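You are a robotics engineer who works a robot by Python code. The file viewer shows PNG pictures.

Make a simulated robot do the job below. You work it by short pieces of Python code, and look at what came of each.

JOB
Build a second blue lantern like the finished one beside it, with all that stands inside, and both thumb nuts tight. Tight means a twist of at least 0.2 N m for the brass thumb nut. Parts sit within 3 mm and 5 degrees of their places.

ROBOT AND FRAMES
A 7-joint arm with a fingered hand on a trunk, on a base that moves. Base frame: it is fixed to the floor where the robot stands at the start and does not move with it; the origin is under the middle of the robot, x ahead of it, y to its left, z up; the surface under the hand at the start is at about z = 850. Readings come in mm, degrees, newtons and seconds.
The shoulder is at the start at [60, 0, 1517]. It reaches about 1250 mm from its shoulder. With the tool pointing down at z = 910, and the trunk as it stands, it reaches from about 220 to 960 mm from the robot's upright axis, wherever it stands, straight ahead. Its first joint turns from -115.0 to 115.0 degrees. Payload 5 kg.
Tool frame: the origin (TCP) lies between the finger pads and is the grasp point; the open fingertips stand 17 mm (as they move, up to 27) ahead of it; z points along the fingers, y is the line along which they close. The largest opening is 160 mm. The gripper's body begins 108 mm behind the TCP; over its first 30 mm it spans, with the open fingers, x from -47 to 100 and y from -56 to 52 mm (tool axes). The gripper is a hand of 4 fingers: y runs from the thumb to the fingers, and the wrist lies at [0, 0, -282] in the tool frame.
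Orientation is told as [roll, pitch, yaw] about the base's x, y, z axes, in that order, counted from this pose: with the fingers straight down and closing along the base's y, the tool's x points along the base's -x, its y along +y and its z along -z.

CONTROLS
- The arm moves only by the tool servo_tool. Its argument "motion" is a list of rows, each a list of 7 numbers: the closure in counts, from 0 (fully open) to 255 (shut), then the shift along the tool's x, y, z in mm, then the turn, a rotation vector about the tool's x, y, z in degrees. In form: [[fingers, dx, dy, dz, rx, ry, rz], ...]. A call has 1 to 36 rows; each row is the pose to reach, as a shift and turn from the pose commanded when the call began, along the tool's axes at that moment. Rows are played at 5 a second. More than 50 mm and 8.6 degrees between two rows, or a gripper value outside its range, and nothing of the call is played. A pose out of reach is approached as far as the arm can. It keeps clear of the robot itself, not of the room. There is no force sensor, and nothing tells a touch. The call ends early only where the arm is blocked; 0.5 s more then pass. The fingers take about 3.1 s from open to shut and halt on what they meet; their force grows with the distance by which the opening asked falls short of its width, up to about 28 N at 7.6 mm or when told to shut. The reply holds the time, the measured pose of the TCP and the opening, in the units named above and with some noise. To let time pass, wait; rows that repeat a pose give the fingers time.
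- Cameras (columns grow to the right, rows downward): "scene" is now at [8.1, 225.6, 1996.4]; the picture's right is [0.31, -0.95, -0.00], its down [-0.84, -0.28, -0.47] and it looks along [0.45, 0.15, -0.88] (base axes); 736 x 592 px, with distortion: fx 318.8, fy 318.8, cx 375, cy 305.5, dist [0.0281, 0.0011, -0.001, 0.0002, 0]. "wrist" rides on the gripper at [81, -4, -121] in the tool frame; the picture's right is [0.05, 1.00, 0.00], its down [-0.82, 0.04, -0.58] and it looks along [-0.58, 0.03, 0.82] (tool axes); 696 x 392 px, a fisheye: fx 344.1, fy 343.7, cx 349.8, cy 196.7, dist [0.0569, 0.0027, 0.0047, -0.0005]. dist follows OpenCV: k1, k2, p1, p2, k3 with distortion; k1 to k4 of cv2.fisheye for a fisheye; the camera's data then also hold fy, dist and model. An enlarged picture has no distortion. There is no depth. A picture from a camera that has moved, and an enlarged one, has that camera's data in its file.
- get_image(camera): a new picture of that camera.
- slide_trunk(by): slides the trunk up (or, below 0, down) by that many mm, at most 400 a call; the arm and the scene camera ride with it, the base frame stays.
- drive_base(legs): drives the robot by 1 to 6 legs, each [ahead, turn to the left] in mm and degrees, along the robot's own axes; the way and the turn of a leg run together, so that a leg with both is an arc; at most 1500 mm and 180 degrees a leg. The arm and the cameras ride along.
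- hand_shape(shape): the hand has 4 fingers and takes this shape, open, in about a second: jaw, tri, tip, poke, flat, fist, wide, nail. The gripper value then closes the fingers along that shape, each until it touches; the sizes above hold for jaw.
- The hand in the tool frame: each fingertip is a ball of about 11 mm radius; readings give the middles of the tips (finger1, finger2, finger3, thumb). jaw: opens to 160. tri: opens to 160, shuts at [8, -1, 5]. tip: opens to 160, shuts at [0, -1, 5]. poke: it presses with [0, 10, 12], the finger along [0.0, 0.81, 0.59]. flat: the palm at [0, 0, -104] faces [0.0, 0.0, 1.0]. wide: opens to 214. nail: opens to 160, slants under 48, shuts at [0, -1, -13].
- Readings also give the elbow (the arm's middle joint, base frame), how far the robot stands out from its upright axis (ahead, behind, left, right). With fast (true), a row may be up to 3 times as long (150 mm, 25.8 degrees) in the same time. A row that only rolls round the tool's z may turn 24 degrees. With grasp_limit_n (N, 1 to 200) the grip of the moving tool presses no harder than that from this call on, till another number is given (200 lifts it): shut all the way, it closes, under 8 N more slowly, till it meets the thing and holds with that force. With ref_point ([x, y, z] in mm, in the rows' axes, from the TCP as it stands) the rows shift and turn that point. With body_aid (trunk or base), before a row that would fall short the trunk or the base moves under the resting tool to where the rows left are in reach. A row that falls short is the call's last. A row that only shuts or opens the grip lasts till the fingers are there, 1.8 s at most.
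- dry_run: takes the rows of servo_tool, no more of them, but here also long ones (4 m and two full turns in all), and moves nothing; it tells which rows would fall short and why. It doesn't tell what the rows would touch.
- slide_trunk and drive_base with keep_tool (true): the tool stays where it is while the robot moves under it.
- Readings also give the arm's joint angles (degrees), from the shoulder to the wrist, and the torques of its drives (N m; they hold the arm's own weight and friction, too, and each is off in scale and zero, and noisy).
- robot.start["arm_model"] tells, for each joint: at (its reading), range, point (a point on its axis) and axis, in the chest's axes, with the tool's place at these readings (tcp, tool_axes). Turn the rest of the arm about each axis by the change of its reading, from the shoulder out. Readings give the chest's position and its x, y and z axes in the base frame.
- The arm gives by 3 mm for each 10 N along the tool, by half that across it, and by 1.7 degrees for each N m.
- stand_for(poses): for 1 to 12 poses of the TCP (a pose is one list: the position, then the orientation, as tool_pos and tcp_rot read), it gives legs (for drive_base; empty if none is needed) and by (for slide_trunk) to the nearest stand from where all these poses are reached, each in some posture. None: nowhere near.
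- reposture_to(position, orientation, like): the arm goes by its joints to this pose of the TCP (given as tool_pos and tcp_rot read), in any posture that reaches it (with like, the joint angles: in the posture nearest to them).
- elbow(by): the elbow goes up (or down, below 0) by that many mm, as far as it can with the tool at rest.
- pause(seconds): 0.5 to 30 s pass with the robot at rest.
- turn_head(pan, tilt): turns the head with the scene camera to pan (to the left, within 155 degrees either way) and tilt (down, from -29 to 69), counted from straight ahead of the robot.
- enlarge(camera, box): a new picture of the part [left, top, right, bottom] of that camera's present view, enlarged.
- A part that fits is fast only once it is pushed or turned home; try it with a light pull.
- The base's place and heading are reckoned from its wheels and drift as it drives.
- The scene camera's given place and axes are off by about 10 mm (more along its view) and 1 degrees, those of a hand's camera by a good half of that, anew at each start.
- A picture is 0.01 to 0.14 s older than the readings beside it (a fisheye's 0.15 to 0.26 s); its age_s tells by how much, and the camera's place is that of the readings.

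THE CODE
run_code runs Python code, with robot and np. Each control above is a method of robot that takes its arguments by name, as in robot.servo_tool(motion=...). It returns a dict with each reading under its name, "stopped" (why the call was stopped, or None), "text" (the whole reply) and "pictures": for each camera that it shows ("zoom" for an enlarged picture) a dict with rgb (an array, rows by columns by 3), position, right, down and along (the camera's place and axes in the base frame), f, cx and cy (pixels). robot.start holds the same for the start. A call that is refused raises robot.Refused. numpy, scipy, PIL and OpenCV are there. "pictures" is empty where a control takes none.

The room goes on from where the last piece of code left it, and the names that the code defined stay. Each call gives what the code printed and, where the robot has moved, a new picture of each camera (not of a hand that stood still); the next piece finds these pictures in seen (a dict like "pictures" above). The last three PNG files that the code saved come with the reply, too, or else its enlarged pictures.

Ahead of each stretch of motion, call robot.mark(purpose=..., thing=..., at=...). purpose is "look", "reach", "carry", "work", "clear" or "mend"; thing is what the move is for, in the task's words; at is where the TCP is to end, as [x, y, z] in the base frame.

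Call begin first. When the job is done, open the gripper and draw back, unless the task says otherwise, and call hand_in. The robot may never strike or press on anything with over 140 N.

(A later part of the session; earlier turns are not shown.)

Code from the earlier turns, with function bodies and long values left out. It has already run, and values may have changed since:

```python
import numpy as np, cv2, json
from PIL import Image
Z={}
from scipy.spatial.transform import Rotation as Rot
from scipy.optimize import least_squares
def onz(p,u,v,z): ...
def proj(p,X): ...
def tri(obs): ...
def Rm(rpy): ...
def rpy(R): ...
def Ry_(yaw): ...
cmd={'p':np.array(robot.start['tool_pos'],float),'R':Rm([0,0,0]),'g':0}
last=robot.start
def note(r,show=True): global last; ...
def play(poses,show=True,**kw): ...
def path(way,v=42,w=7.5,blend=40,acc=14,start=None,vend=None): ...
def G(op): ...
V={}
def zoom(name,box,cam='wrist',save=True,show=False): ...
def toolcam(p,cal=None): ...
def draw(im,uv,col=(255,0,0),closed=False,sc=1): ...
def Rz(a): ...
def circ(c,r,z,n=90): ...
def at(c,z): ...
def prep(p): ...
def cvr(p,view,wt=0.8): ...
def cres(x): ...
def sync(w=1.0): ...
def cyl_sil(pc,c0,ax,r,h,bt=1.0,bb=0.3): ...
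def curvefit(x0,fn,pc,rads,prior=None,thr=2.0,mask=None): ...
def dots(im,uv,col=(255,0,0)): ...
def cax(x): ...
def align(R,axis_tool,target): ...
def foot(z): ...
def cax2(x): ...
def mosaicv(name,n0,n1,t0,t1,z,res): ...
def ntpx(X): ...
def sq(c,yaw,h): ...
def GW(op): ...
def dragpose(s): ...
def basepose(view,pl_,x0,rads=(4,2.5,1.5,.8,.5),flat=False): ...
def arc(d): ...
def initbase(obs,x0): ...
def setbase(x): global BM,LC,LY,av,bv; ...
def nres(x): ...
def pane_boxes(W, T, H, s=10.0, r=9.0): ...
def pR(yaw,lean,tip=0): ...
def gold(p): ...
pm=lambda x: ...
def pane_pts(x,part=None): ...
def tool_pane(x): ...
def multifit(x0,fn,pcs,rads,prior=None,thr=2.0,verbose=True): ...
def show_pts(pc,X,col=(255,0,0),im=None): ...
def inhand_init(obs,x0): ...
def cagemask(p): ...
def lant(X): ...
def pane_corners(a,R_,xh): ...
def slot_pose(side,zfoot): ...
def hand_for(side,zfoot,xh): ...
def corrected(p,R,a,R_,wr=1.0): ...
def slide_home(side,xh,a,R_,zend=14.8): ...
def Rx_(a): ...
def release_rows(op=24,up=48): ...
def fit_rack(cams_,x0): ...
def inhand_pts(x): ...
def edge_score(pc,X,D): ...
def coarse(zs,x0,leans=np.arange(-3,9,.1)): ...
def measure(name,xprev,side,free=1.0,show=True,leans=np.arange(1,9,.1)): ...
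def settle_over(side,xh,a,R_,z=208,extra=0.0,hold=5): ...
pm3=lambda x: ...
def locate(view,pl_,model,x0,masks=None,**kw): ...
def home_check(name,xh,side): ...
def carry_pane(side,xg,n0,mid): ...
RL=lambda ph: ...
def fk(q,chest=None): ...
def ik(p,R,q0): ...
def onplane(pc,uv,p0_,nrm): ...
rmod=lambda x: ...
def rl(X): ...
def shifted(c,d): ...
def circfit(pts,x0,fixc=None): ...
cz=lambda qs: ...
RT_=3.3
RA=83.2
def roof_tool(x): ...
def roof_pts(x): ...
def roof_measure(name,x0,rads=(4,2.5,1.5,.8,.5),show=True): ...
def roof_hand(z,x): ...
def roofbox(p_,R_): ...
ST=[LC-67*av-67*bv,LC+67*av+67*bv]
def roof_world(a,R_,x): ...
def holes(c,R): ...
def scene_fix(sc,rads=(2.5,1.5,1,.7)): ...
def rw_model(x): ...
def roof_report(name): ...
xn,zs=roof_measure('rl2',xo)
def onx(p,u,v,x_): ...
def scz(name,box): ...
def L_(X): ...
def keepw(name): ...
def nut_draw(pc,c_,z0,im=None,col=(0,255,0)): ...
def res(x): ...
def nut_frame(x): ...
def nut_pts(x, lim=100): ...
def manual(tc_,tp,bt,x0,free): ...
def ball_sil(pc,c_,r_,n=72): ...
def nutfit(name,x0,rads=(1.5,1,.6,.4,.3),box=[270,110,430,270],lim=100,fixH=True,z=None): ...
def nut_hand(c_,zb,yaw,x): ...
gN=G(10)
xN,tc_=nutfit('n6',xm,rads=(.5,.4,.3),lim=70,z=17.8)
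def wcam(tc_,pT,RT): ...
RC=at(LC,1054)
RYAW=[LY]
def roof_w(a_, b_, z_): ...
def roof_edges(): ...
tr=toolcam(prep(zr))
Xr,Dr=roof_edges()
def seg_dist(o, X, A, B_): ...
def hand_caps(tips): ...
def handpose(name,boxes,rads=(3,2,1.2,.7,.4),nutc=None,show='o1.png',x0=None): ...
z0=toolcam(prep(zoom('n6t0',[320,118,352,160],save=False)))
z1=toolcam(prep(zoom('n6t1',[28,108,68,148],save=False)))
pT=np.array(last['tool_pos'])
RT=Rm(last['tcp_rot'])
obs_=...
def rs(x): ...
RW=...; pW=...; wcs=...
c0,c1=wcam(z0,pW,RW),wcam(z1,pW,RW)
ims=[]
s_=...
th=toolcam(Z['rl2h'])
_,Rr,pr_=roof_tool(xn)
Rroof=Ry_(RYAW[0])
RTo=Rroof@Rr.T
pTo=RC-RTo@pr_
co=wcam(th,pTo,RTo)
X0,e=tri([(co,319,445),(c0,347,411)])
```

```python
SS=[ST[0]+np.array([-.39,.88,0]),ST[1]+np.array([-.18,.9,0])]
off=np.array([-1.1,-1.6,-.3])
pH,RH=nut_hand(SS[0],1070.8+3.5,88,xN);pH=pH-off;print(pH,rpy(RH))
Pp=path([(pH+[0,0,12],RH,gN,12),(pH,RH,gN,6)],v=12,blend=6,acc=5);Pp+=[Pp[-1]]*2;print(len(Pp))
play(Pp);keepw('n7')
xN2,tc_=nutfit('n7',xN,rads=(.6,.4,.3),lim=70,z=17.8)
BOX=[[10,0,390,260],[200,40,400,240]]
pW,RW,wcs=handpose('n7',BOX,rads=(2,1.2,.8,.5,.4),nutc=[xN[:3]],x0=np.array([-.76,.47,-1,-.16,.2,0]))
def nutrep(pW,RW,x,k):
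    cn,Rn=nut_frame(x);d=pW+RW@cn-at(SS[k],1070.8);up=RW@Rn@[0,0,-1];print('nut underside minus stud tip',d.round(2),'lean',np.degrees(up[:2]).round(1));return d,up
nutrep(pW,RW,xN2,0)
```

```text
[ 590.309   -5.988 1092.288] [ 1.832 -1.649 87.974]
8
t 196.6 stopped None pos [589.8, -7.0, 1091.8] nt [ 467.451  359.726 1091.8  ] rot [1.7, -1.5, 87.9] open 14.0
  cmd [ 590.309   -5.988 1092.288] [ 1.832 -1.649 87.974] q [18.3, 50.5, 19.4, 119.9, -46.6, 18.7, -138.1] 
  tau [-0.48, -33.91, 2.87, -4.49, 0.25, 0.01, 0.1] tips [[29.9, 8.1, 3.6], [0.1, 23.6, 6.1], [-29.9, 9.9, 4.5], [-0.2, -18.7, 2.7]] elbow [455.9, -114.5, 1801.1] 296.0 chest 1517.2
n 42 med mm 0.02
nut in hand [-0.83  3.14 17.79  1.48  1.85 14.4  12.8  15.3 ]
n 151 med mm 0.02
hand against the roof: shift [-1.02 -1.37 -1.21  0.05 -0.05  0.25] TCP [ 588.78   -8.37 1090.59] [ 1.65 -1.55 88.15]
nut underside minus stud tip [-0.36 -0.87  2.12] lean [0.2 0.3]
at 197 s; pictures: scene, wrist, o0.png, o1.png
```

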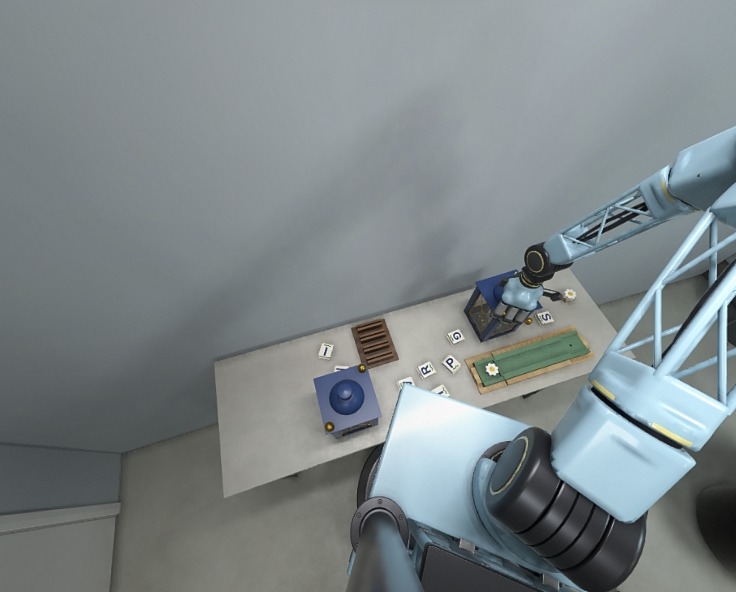

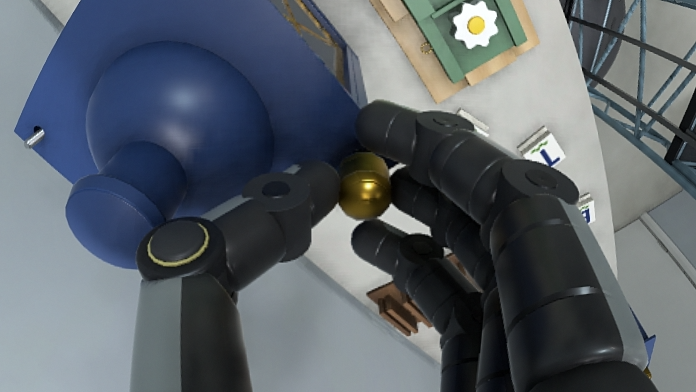

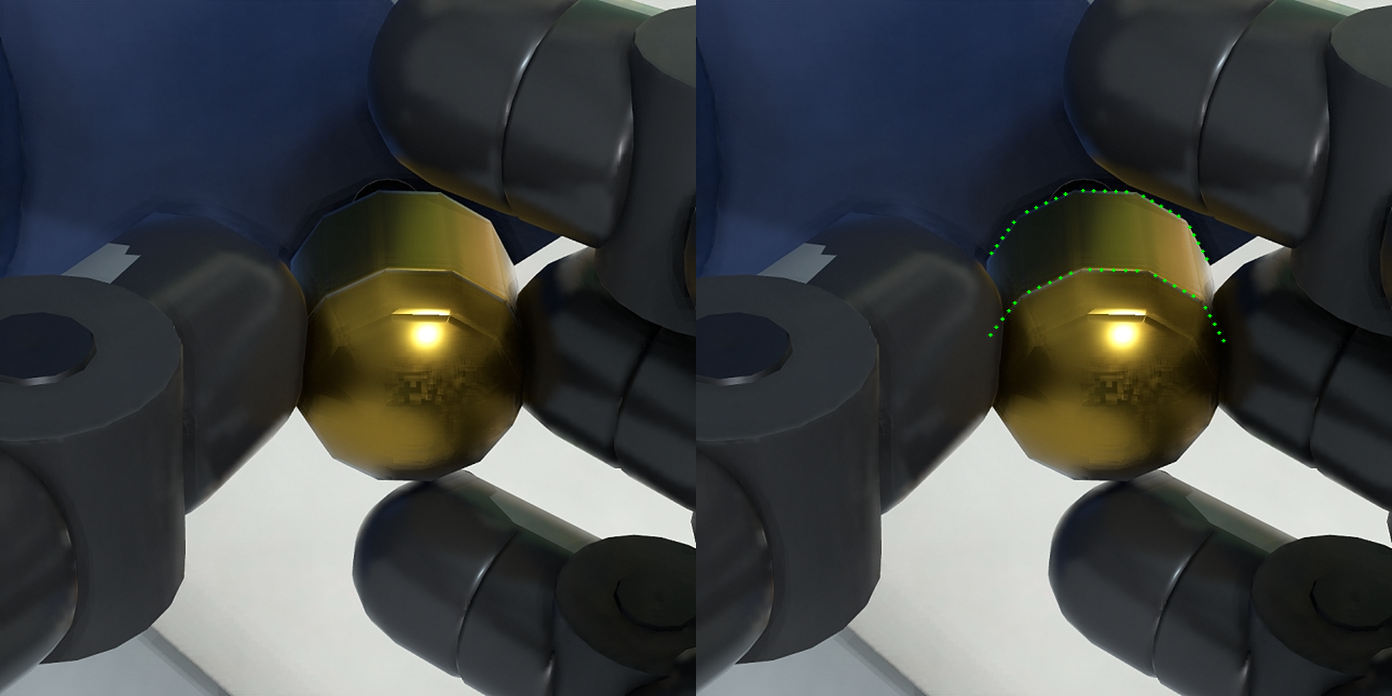

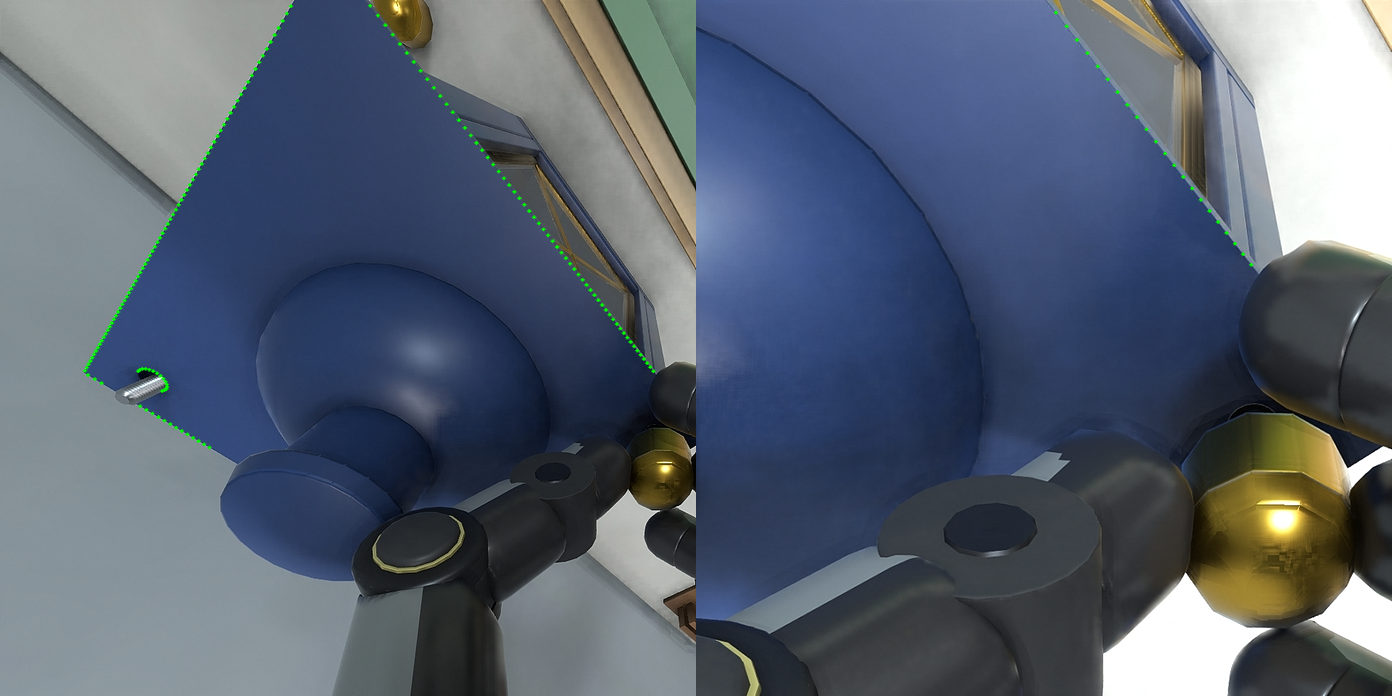

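```python
zq=toolcam(prep(zoom('n7q',[335,125,405,195],save=False)));cq=wcam(zq,pW,RW);im=cq['rgb'].copy();im=np.clip(255*(im/255.)**.6,0,255).astype('u1');im0=im.copy()
draw(im,proj(cq,circ(roof_w(-67.2,-67.2,0),4.4,1057.3)),(0,255,0));draw(im,proj(cq,np.array([roof_w(-40,-RA,RT_),roof_w(-RA,-RA,RT_),roof_w(-RA,-40,RT_)])),(0,255,0))
Image.fromarray(np.hstack([im0,im])).save('o0.png')
sL=scz('sL',[485,285,535,335]);Image.fromarray(sL['rgb']).save('o1.png')
```

```text
at 197 s; pictures: o0.png, o1.png
```

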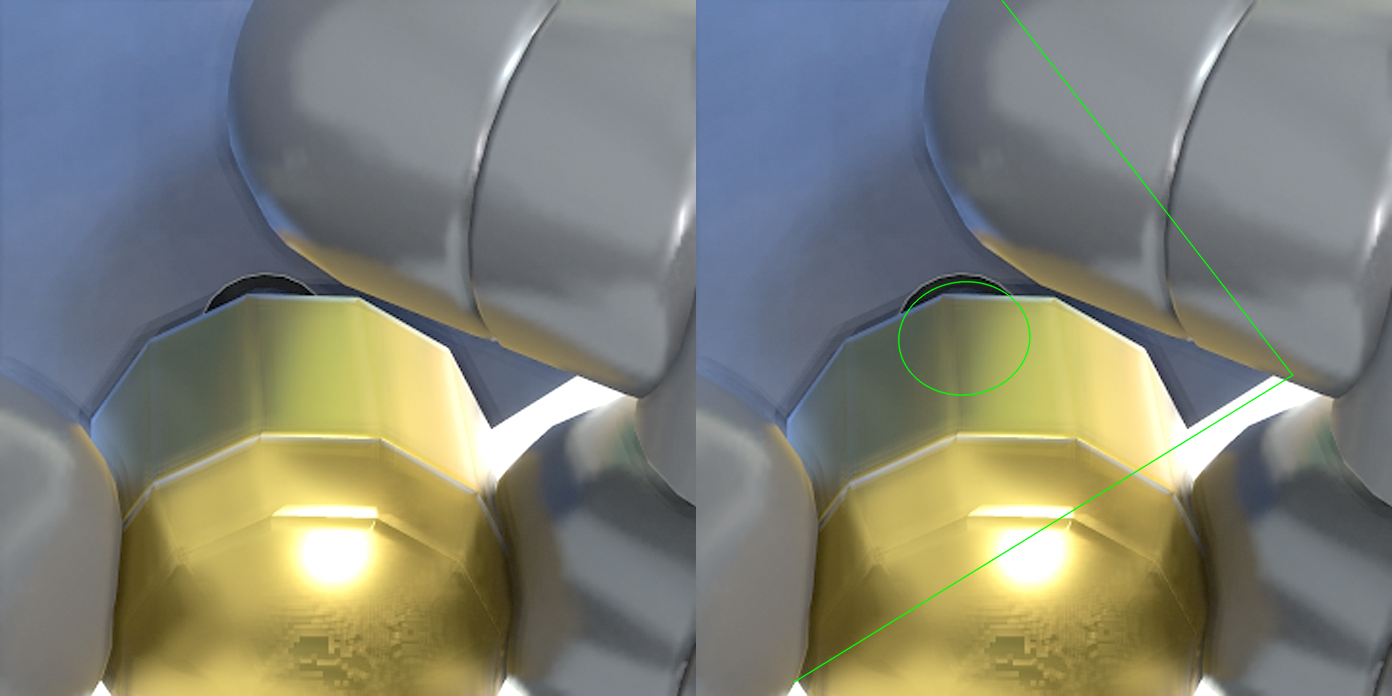

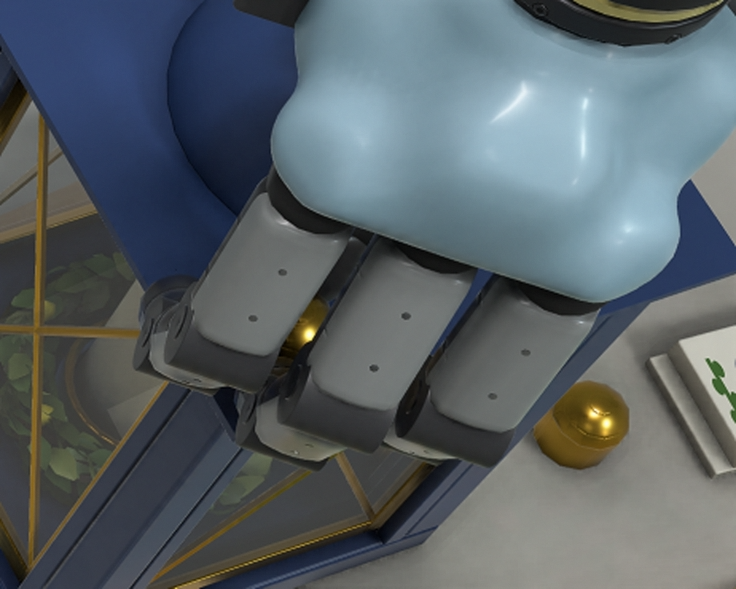

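```python
pA=cmd['p']+[0.6,0.35,0]
Pp=[(pA+[0,0,-z],RH,gN) for z in (0.5,1.5,2.7,3.9,5,5.5,5.5,5.5)]
play(Pp);keepw('n8')
xN3,tc_=nutfit('n8',xN2,rads=(.8,.6,.4,.3),lim=70,z=17.8)
BOX=[[10,0,390,260],[200,40,400,240],[335,125,405,195]]
pW,RW,wcs=handpose('n8',BOX,rads=(2,1.2,.8,.5,.4),nutc=[xN[:3]],x0=np.array([-1,-.5,-1,0,0,.1]))
nutrep(pW,RW,xN3,0)
```

```text
t 198.7 stopped None pos [589.9, -7.2, 1086.0] nt [ 467.411  359.946 1086.   ] rot [1.7, -1.5, 88.0] open 11.9
  cmd [ 590.909   -5.638 1086.788] [ 1.832 -1.649 87.974] q [17.8, 51.1, 18.9, 119.6, -46.9, 18.2, -137.8] 
  tau [-0.25, -33.47, 3.64, -4.53, 0.17, -0.44, 0.01] tips [[30.6, 6.9, 4.7], [0.7, 23.5, 7.4], [-30.4, 9.1, 3.9], [-0.3, -18.7, 3.8]] elbow [461.2, -113.2, 1799.5] 301.0 chest 1517.2
n 35 med mm 0.02
nut in hand [-0.17  2.93 17.83  1.99  3.32 14.58 12.8  15.3 ]
n 147 med mm 0.03
hand against the roof: shift [-0.2  -0.73  0.13 -0.05 -0.01  0.11] TCP [ 589.7    -7.93 1086.13] [ 1.69 -1.45 88.11]
nut underside minus stud tip [ 0.74 -1.13 -2.4 ] lean [-0.2  1.9]
at 199 s; pictures: scene, wrist, o0.png
```

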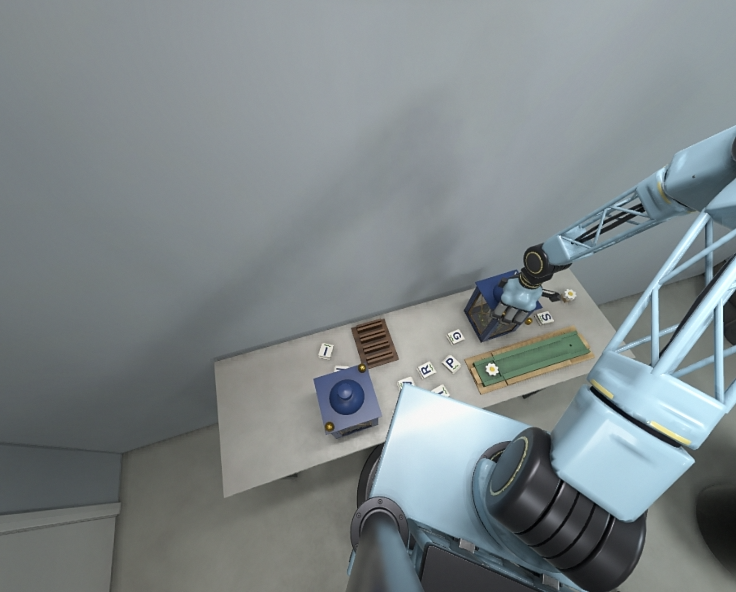

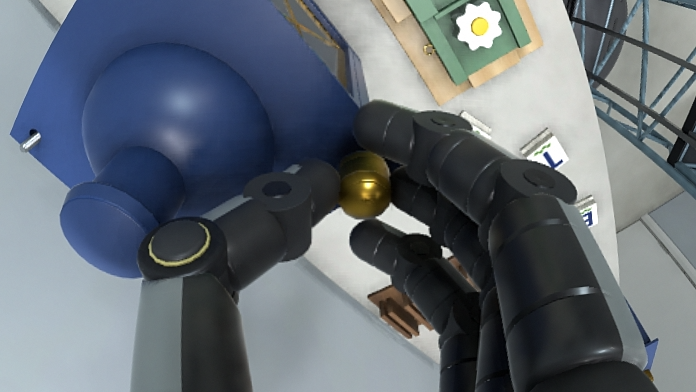

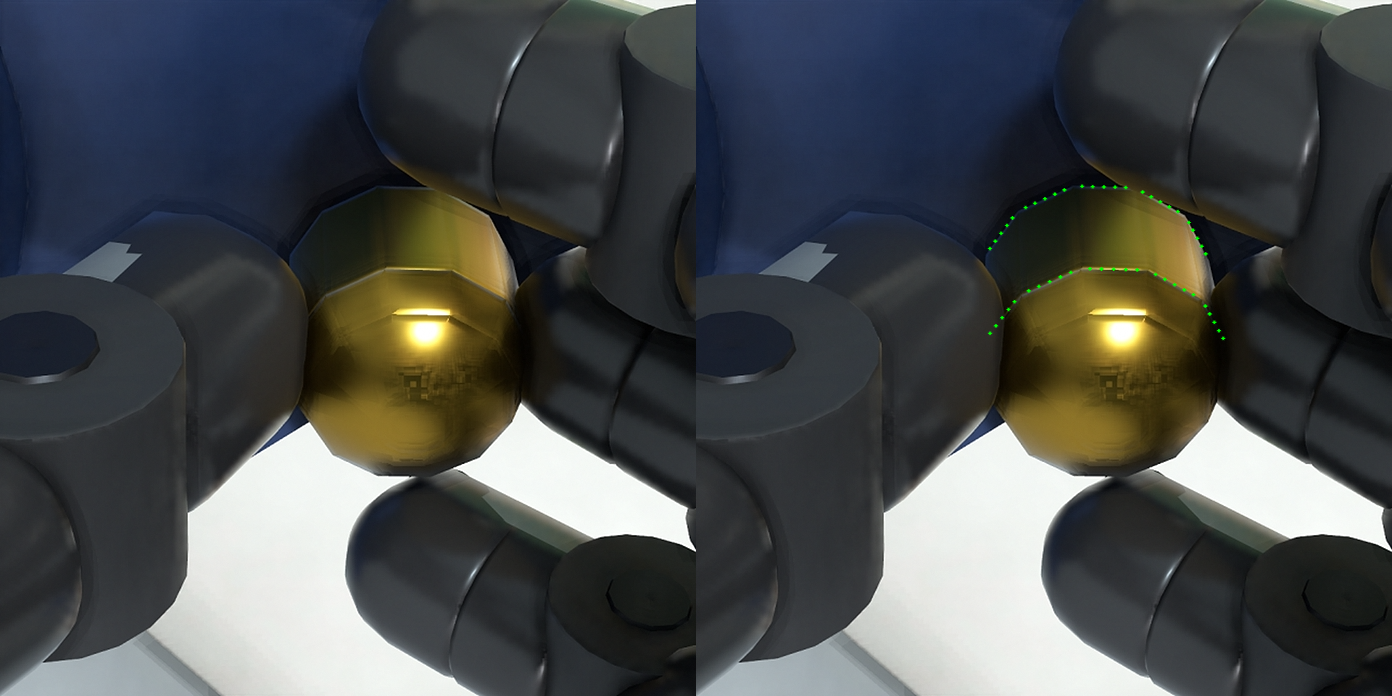

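```python
pA=cmd['p']+[0,-0.4,0]
Pp=[(pA+[0,0,-z],RH,gN) for z in (1,2,3,3.5,3.5,3.5)]
play(Pp);keepw('n9')
xN4,tc_=nutfit('n9',xN3,rads=(.8,.6,.4,.3),lim=70,z=17.8)
pW,RW,wcs=handpose('n9',BOX,rads=(2,1.2,.8,.5,.4),nutc=[xN[:3]],x0=np.array([-.5,-.5,-.5,0,0,.1]))
nutrep(pW,RW,xN4,0);Image.fromarray(np.hstack([show_pts(c_,Xr,(0,255,0)) for c_ in (wcs[0],wcs[1])])).save('o1.png')
```

```text
t 200.4 stopped None pos [590.9, -7.0, 1084.4] nt [ 468.331  360.386 1084.4  ] rot [1.6, -1.5, 88.0] open 11.1
  cmd [ 590.909   -6.038 1083.288] [ 1.832 -1.649 87.974] q [17.4, 51.4, 18.4, 119.6, -47.2, 17.7, -137.4] 
  tau [-0.08, -34.12, 4.81, -6.11, 0.27, -0.72, -0.02] tips [[29.8, 9.4, 5.3], [0.7, 23.5, 7.4], [-30.1, 10.2, 4.4], [0.2, -19.4, 3.8]] elbow [462.9, -112.1, 1797.0] 303.0 chest 1517.2
n 40 med mm 0.03
nut in hand [-0.05  2.9  17.84  1.27  2.13 14.24 12.8  15.3 ]
n 156 med mm 0.03
hand against the roof: shift [-1.93 -1.29 -1.59 -0.05  0.01  0.09] TCP [ 588.97   -8.29 1082.81] [ 1.61 -1.45 88.09]
nut underside minus stud tip [ 0.06 -1.6  -5.74] lean [0.4 0.7]
at 200 s; pictures: scene, wrist, o0.png, o1.png
```

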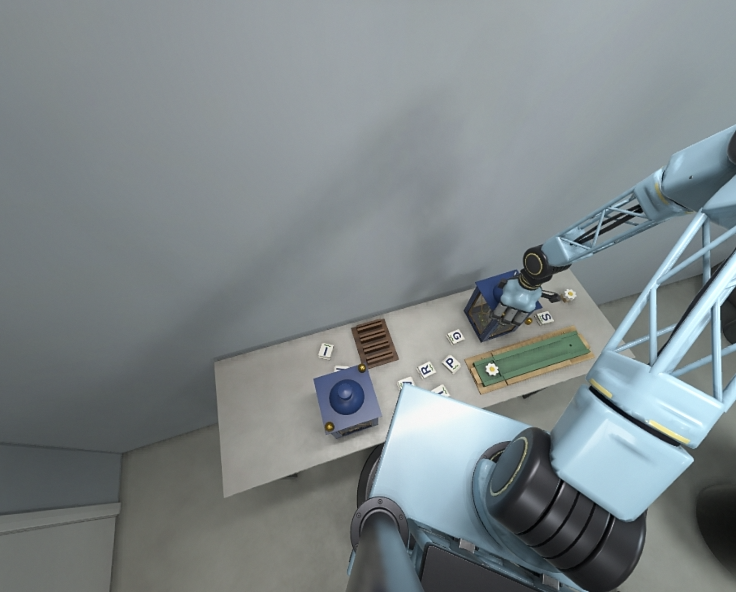

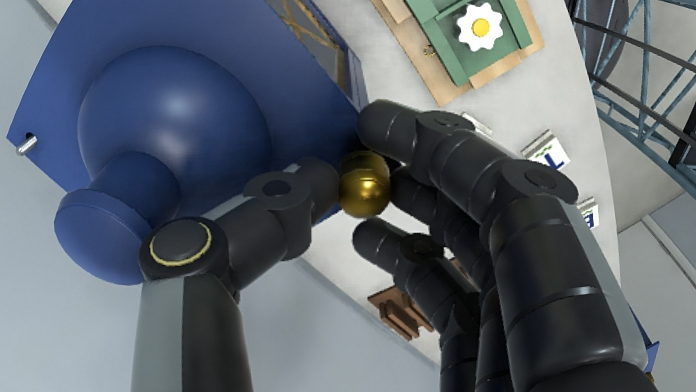

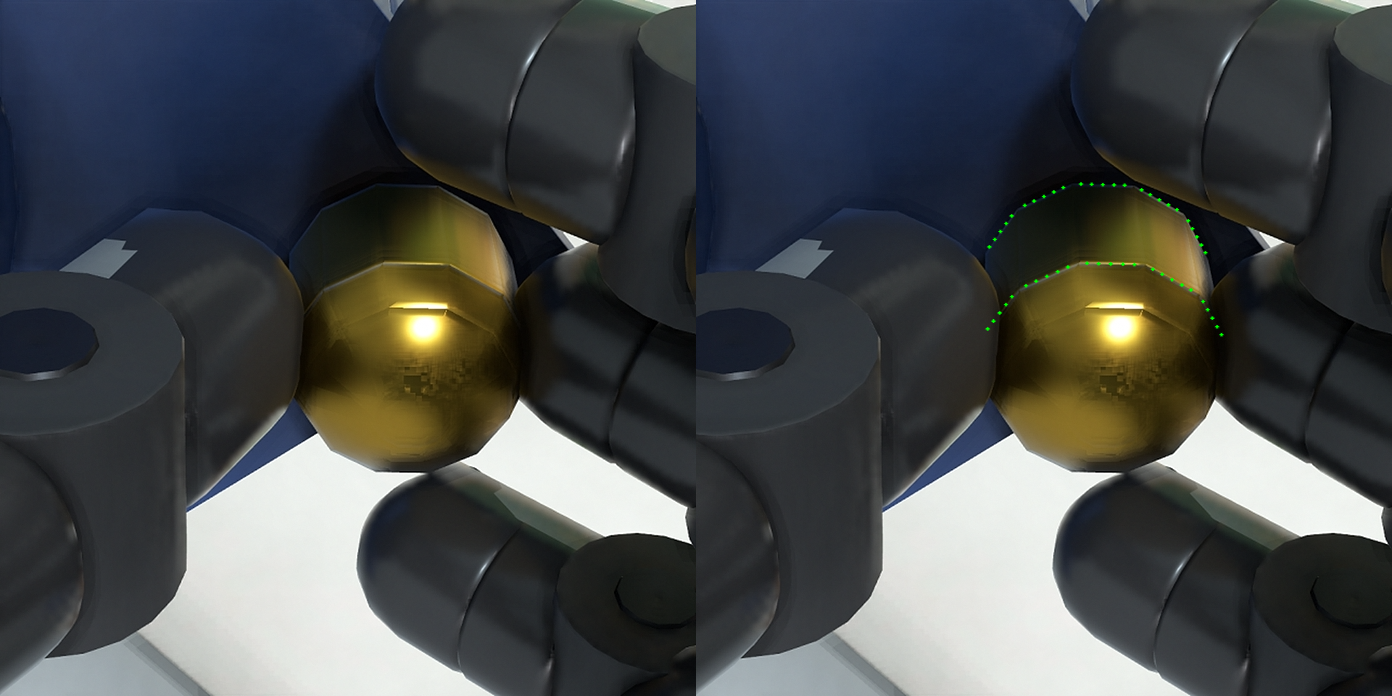

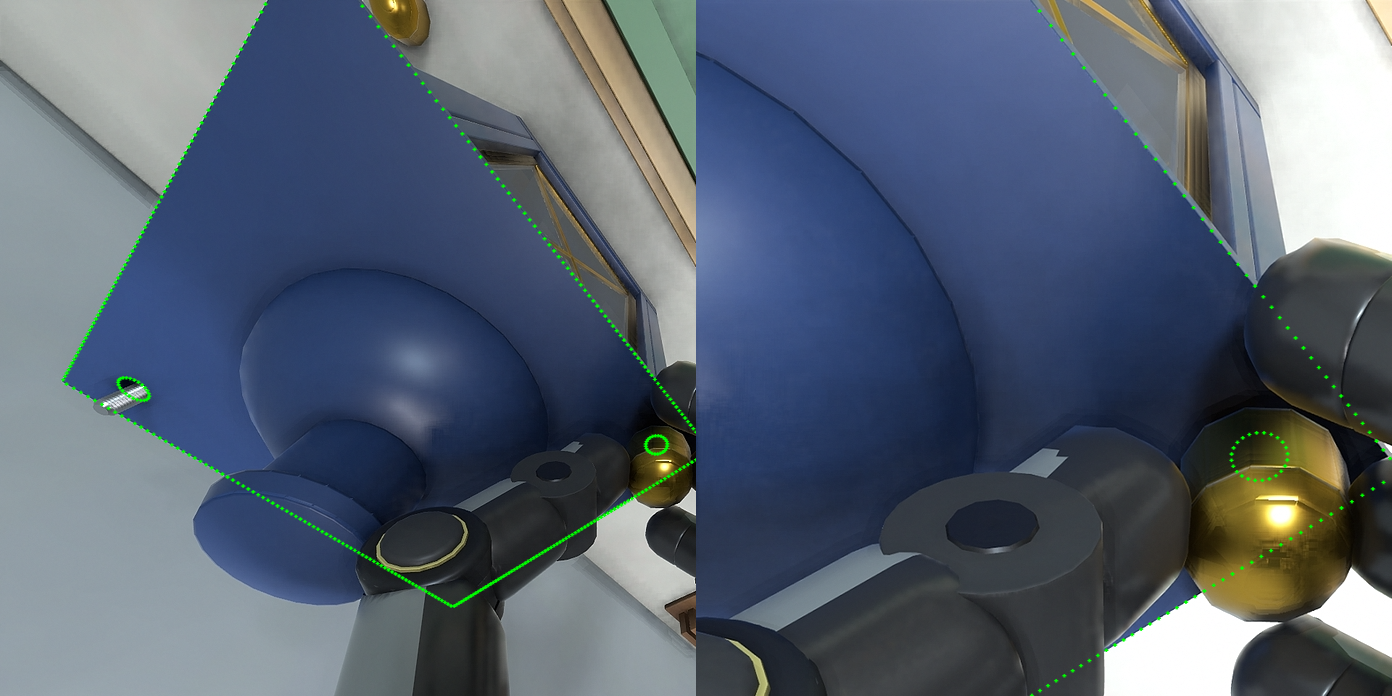

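```python
pA=cmd['p']+[0,-0.7,0]
Pp=[(pA+[0,0,-z],RH,gN) for z in (1,2,3,4,4,4)]
play(Pp);keepw('n10')
xN5,tc_=nutfit('n10',xN4,rads=(.8,.6,.4,.3),lim=70,z=17.8)
pW,RW,wcs=handpose('n10',BOX,rads=(2,1.2,.8,.5,.4),nutc=[xN[:3]],x0=np.array([-1,-.9,-.8,0,0,.1]))
nutrep(pW,RW,xN5,0);Image.fromarray(np.hstack([show_pts(c_,Xr,(0,255,0)) for c_ in (wcs[0],wcs[1])])).save('o1.png')
```

```text
t 201.9 stopped None pos [589.5, -7.9, 1081.8] nt [ 466.671  360.265 1081.8  ] rot [1.3, -1.5, 88.1] open 12.7
  cmd [ 590.909   -6.738 1079.288] [ 1.832 -1.649 87.974] q [17.1, 51.4, 18.0, 119.7, -47.5, 17.1, -137.2] 
  tau [-0.22, -31.66, 1.99, -4.92, 0.3, -0.08, 0.15] tips [[29.5, 7.5, 4.3], [0.7, 23.5, 7.4], [-29.7, 8.6, 3.6], [0.5, -19.0, 4.1]] elbow [459.0, -109.2, 1793.9] 301.0 chest 1517.2
n 38 med mm 0.02
nut in hand [-0.77  2.9  17.68  1.22  2.45 14.58 12.8  15.3 ]
n 152 med mm 0.02
hand against the roof: shift [-1.16 -0.8  -0.41 -0.1   0.09  0.01] TCP [ 588.34   -8.7  1081.39] [ 1.39 -1.4  88.1 ]
nut underside minus stud tip [-0.48 -1.32 -6.99] lean [0.2 1.1]
at 202 s; pictures: scene, wrist, o0.png, o1.png
```

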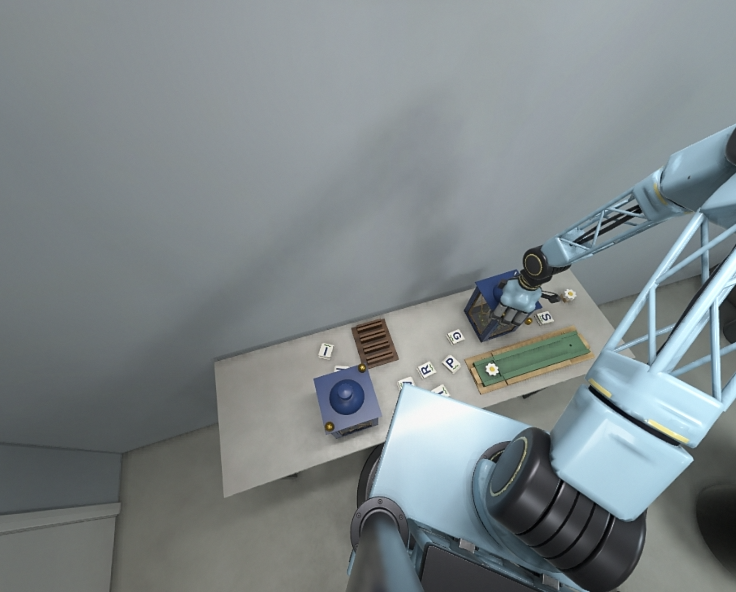

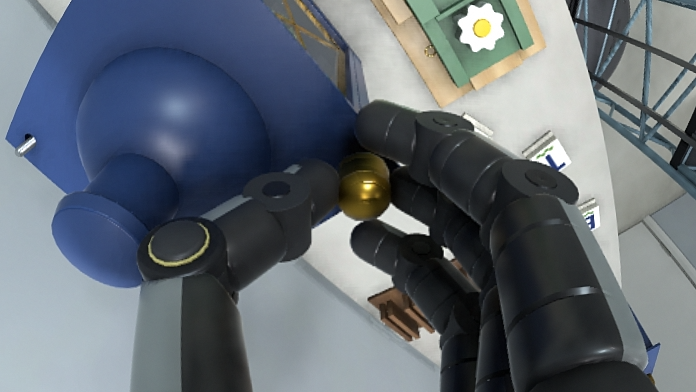

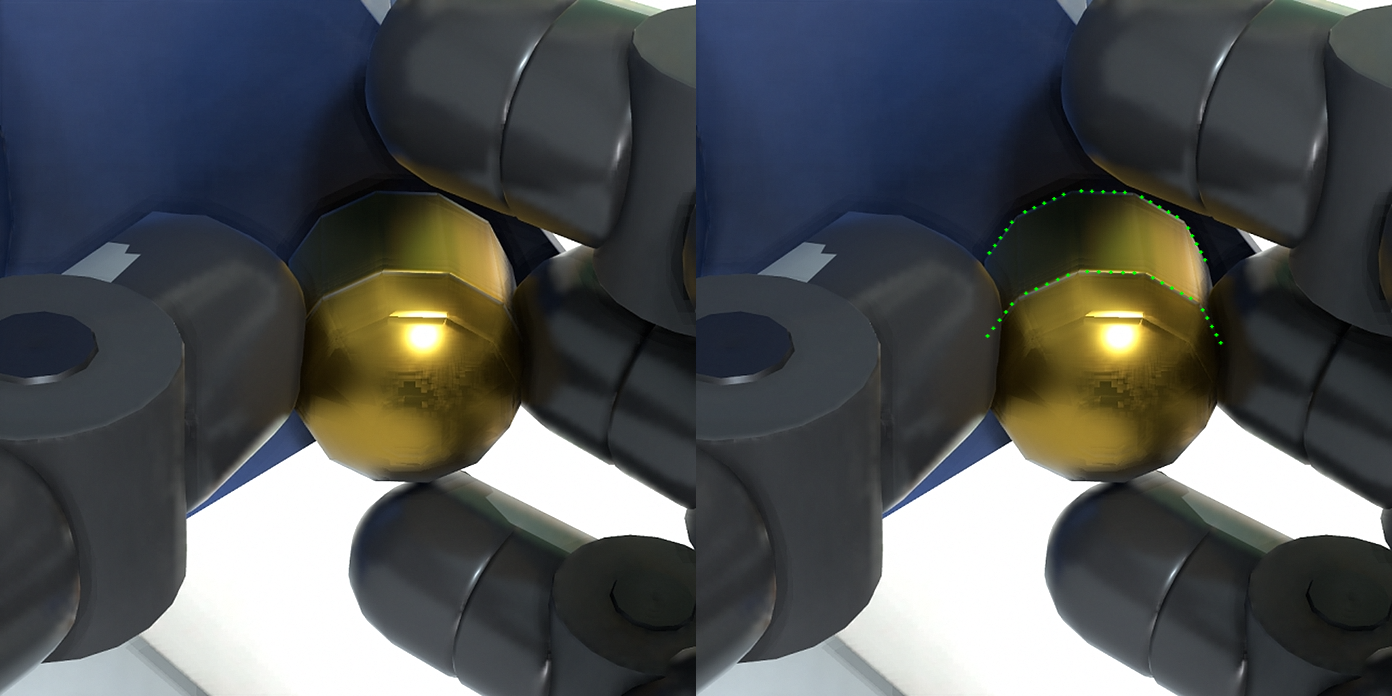

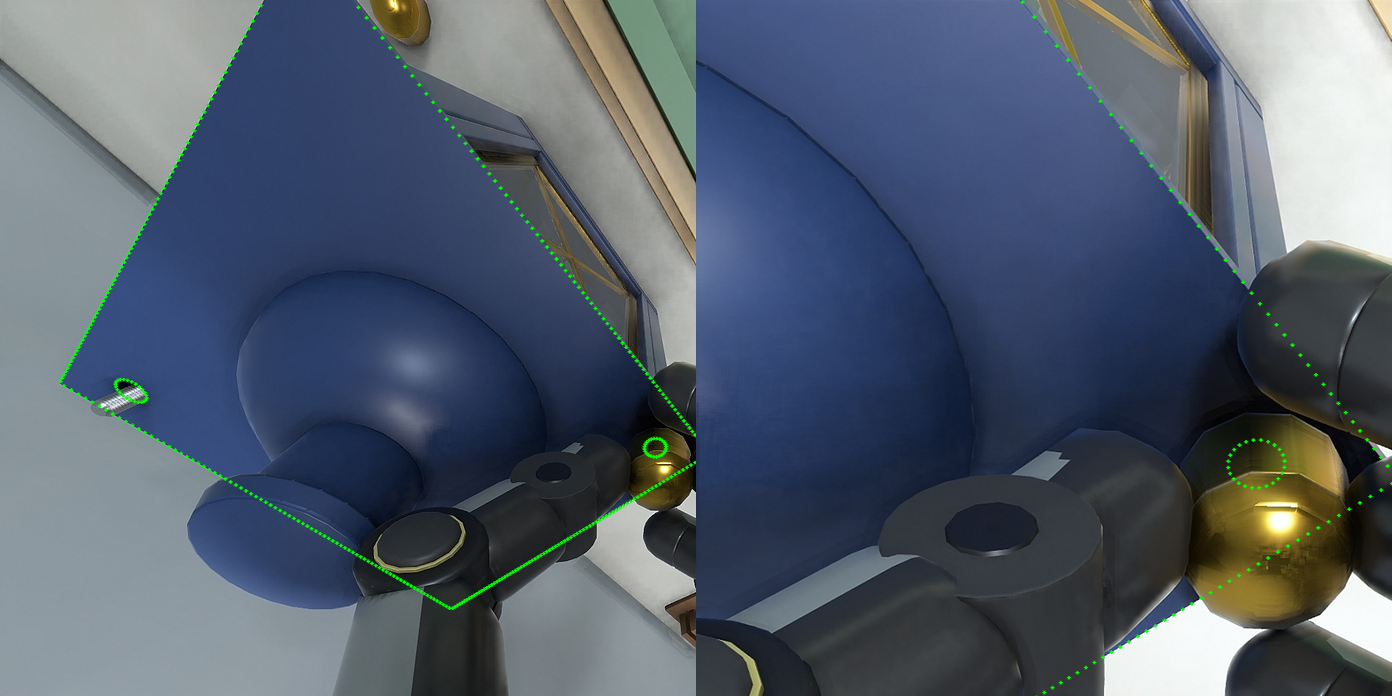

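```python
zk=toolcam(prep(zoom('n10k',[40,150,260,370],save=False)));ck=wcam(zk,pW,RW);im=np.clip(255*(zk['rgb']/255.)**.7,0,255).astype('u1');im0=im.copy()
for r_,z_ in((22,68),(19.2,73.4),(22,62)): draw(im,proj(ck,circ(RC,r_,1054+z_)),(0,255,0))
Image.fromarray(np.hstack([im0,im])).save('o0.png')
print('knob top centre in tool',(RC+[0,0,73.4]-pW)@RW)
for k in('n7','n8','n9','n10'):
    r=V[k]['r'];print(k,r['tool_pos'],V[k]['cp'].round(1),r['tcp_rot'],r['joint torques'],r['fingertips'][1],r['fingertips'][3],r['opening'])
```

```text
knob top centre in tool [  5.062 -90.807 -48.364]
n7 [589.8, -7.0, 1091.8] [ 590.3   -6.  1092.3] [1.7, -1.5, 87.9] [-0.48, -33.91, 2.87, -4.49, 0.25, 0.01, 0.1] [0.1, 23.6, 6.1] [-0.2, -18.7, 2.7] 14.0
n8 [589.9, -7.2, 1086.0] [ 590.9   -5.6 1086.8] [1.7, -1.5, 88.0] [-0.25, -33.47, 3.64, -4.53, 0.17, -0.44, 0.01] [0.7, 23.5, 7.4] [-0.3, -18.7, 3.8] 11.9
n9 [590.9, -7.0, 1084.4] [ 590.9   -6.  1083.3] [1.6, -1.5, 88.0] [-0.08, -34.12, 4.81, -6.11, 0.27, -0.72, -0.02] [0.7, 23.5, 7.4] [0.2, -19.4, 3.8] 11.1
n10 [589.5, -7.9, 1081.8] [ 590.9   -6.7 1079.3] [1.3, -1.5, 88.1] [-0.22, -31.66, 1.99, -4.92, 0.3, -0.08, 0.15] [0.7, 23.5, 7.4] [0.5, -19.0, 4.1] 12.7
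at 202 s; pictures: o0.png
```

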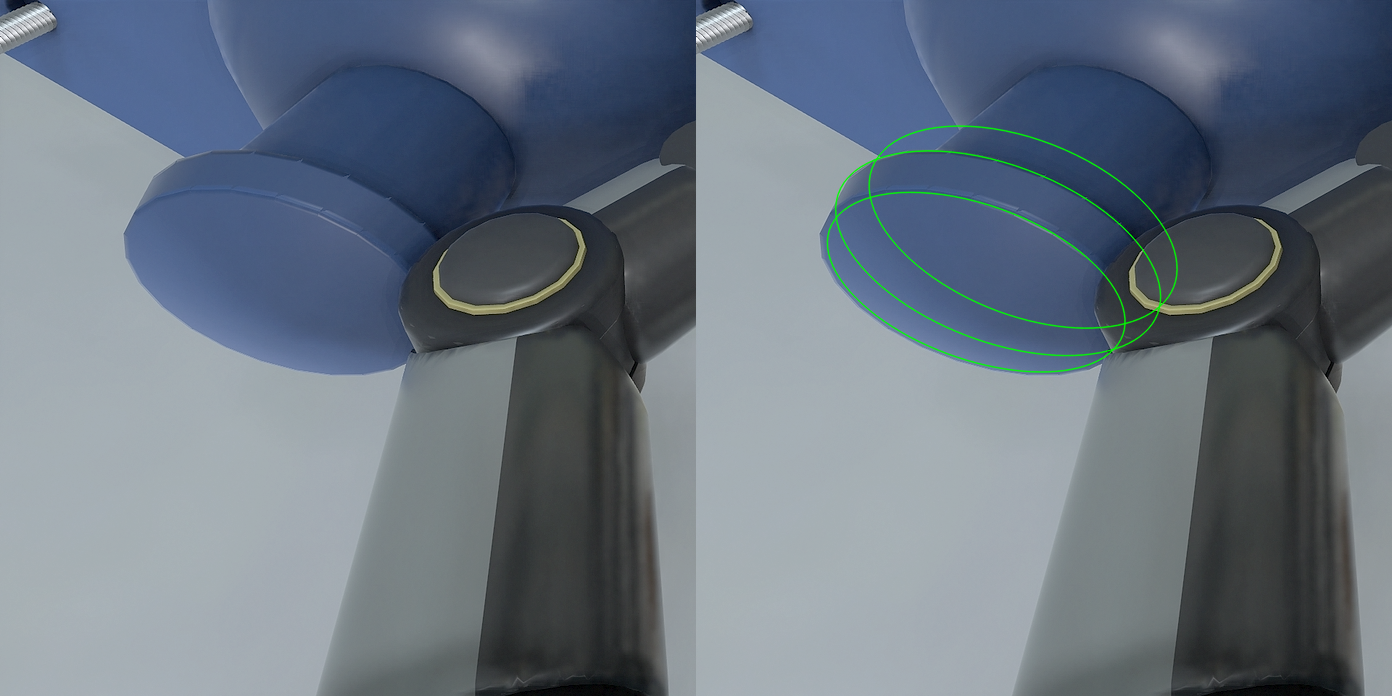

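```python
CT=np.array([-1.6,3.3,5.0])
AXc=cmd['p']+cmd['R']@CT;print(AXc)
robot.mark(purpose='work',thing='brass thumb nut',at=[588,-7,1076])
R_a=cmd['R'].copy();Pp=[]
tilt=Rot.from_matrix(Ry_(88).T@R_a).as_rotvec()
for i,y_ in enumerate([83,75,67,59,51,43,35,28]):
    s_=min(1,(i+1)/6);R_=Ry_(y_)@Rot.from_rotvec(tilt*(1-s_)).as_matrix();Pp.append((AXc-R_@CT,R_,gN))
Pp.append(Pp[-1])
play(Pp);keepw('t1')
xT,tc_=nutfit('t1',np.r_[xN5[:3],0,0,xN5[5]],rads=(1.2,.8,.6,.4,.3),lim=70,z=17.8)
pW,RW,wcs=handpose('t1',[[100,0,400,392],[200,40,400,240],[335,125,405,195]],rads=(2,1.2,.8,.5,.4),nutc=[xN[:3]],x0=np.array([-1,-.9,-.8,0,0,.1]))
nutrep(pW,RW,xT,0);Image.fromarray(np.hstack([show_pts(c_,Xr,(0,255,0)) for c_ in (wcs[0],wcs[1])])).save('o1.png')
```

```text
[ 587.515   -4.876 1074.444]
t 204.2 stopped None pos [586.9, -9.6, 1081.7] nt [ 463.571  360.064 1081.7  ] rot [0.1, -0.2, 28.1] open 11.8
  cmd [ 587.651   -8.541 1079.444] [ 0.  0. 28.] q [6.4, 49.5, 6.0, 120.9, -23.8, 10.7, -97.2] 
  tau [-0.55, -31.8, 1.05, -5.35, 0.26, -0.66, 0.07] tips [[29.5, 7.5, 4.3], [0.7, 23.5, 7.4], [-30.2, 7.8, 4.5], [0.5, -19.0, 4.1]] elbow [464.1, -41.7, 1809.6] 346.0 chest 1517.5
n 42 med mm 0.02
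nut in hand [-1.07  3.92 17.39 -0.19  1.21 12.99 12.8  15.3 ]
n 187 med mm 0.03
hand against the roof: shift [-0.88  0.25 -1.22 -0.17  0.52  0.15] TCP [ 586.02   -9.35 1080.48] [ 0.2   0.33 28.25]
nut underside minus stud tip [-0.54  0.7  -7.7 ] lean [1.5 0.4]
at 204 s; pictures: scene, wrist, o0.png, o1.png
```

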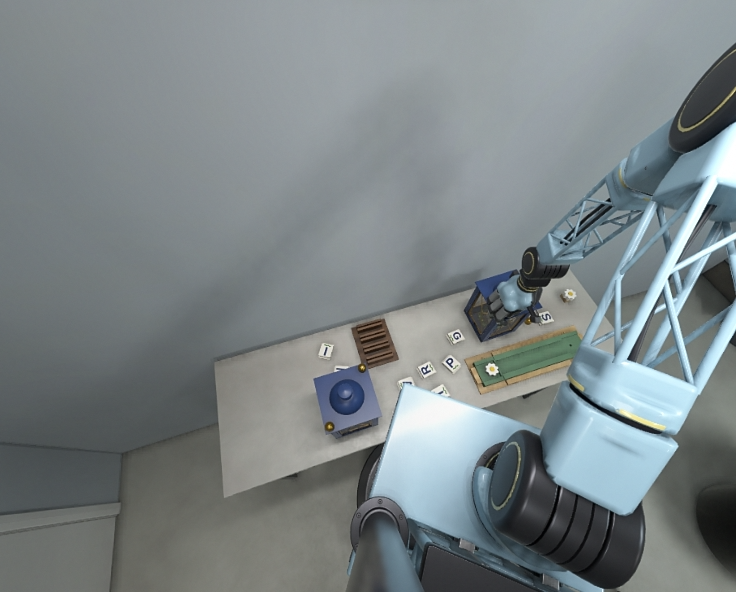

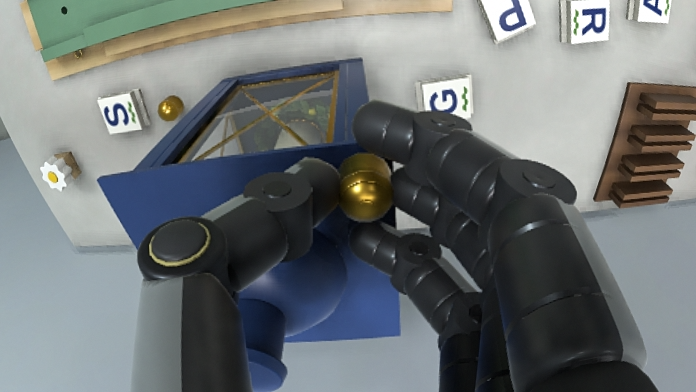

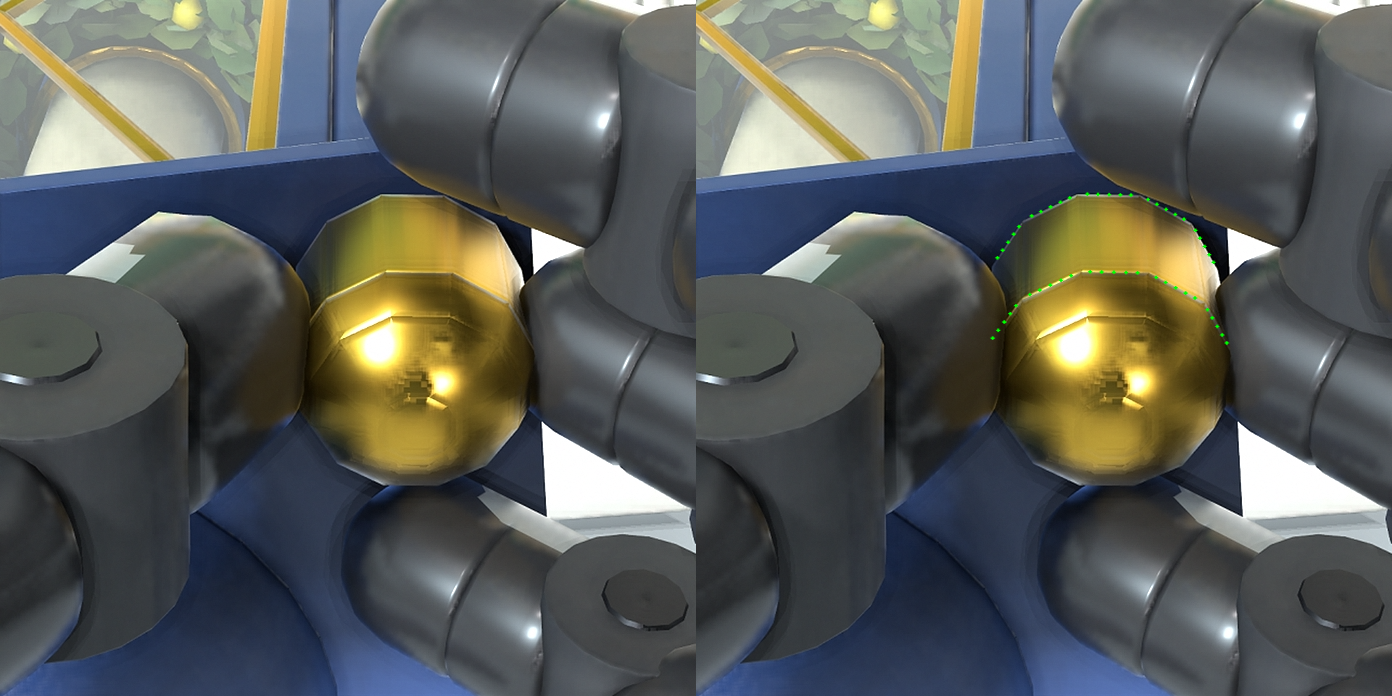

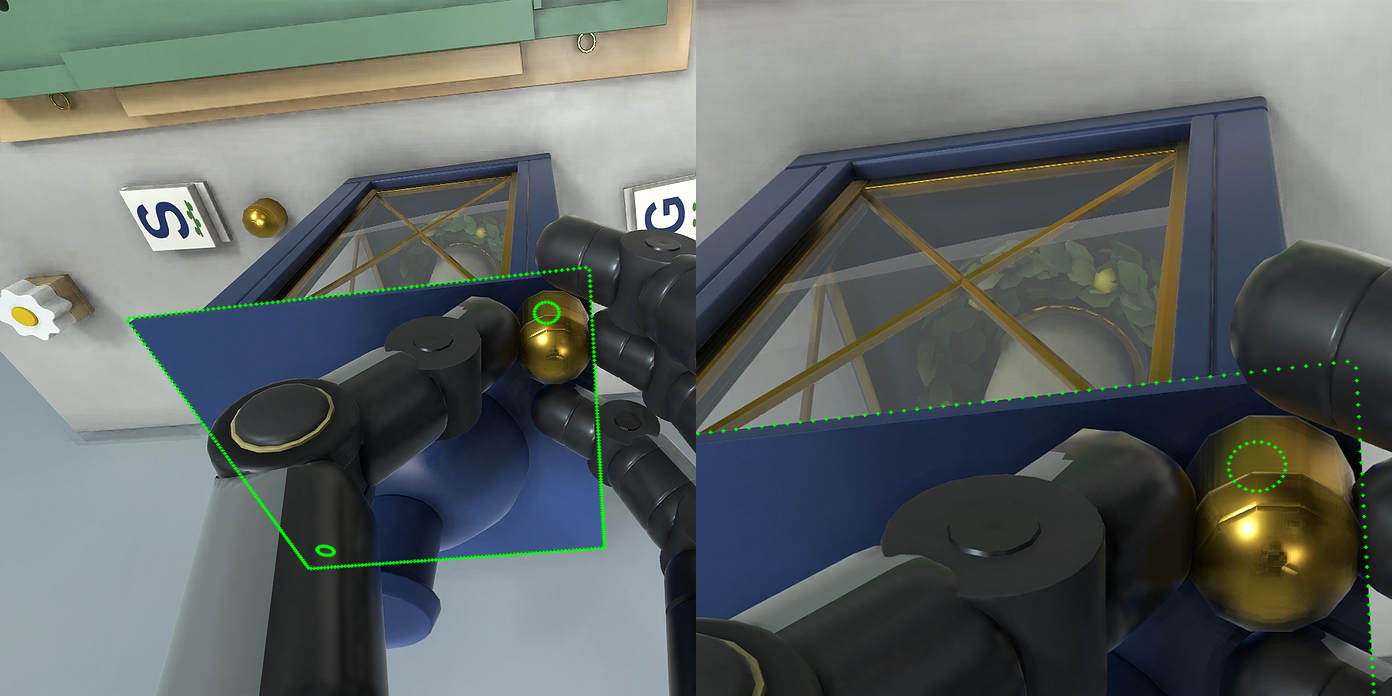

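```python
def roll(angles,g,ref,dz=None,show=True,**kw):
    """clockwise (seen from above) cumulative angles about the vertical through ref (tool frame)"""
    gs=g if hasattr(g,'__len__') else [g]*len(angles);dz=dz if dz is not None else [0]*len(angles)
    rows=[[float(round(g_,1)),0,0,float(z_),0,0,float(a_)] for a_,g_,z_ in zip(angles,gs,dz)]
    ref=np.array(ref,float);r=robot.servo_tool(motion=rows,ref_point=ref.tolist(),**kw)
    c_=cmd['p']+cmd['R']@(ref+[0,0,dz[-1]]);cmd['R']=cmd['R']@Rz(angles[-1]);cmd['p']=c_-cmd['R']@ref;cmd['g']=gs[-1]
    if r['stopped']: print('STOPPED',r['text']);cmd['p']=np.array(r['tool_pos'],float);cmd['R']=Rm(r['tcp_rot'])
    note(r,show);return r
def ramp(total,vmax=23.5):
    n=2
    while True:
        w_=np.ones(n);w_[0]=.5;w_[-1]=.45
        if abs(total)/w_.sum()<=vmax: break
        n+=1
    return list(np.round(np.cumsum(w_)/w_.sum()*total,2))
an=ramp(263);print(an)
print(robot.dry_run(motion=[[gN,0,0,0,0,0,a_] for a_ in an])['text'])
CT=np.array([-1.4,3.4,5.0])
try:
    roll(an+[an[-1]],gN,CT,dz=list(np.round(np.array(an+[an[-1]])/360*.7,2)))
except robot.Refused as e:
    print('refused',e)
```

```text
[np.float64(11.0), np.float64(33.01), np.float64(55.02), np.float64(77.03), np.float64(99.04), np.float64(121.05), np.float64(143.05), np.float64(165.06), np.float64(187.07), np.float64(209.08), np.float64(231.09), np.float64(253.1), np.float64(263.0)]
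every row is in reach
fingertips at the last pose, as now bent (base frame): [[599.0, -38.0, 1076.0], [567.0, -23.0, 1073.0], [563.0, 10.0, 1076.0], [603.0, 1.0, 1076.0]]
t 207.3 stopped None pos [591.1, -5.0, 1079.5] nt [ 469.692  358.907 1079.5  ] rot [0.1, -0.2, 125.0] open 12.4
  cmd [ 590.879   -4.079 1078.934] [  0.   0. 125.] q [-28.7, 56.9, -34.2, 120.4, 75.4, 29.2, 79.9] 
  tau [-0.79, -31.21, -8.27, -3.7, 0.33, -0.21, 0.06] tips [[29.5, 5.8, 4.4], [0.7, 23.5, 7.4], [-30.2, 7.8, 4.5], [0.5, -19.0, 4.1]] elbow [456.1, 189.8, 1757.1] 479.0 chest 1517.3
at 207 s; pictures: scene, wrist
```

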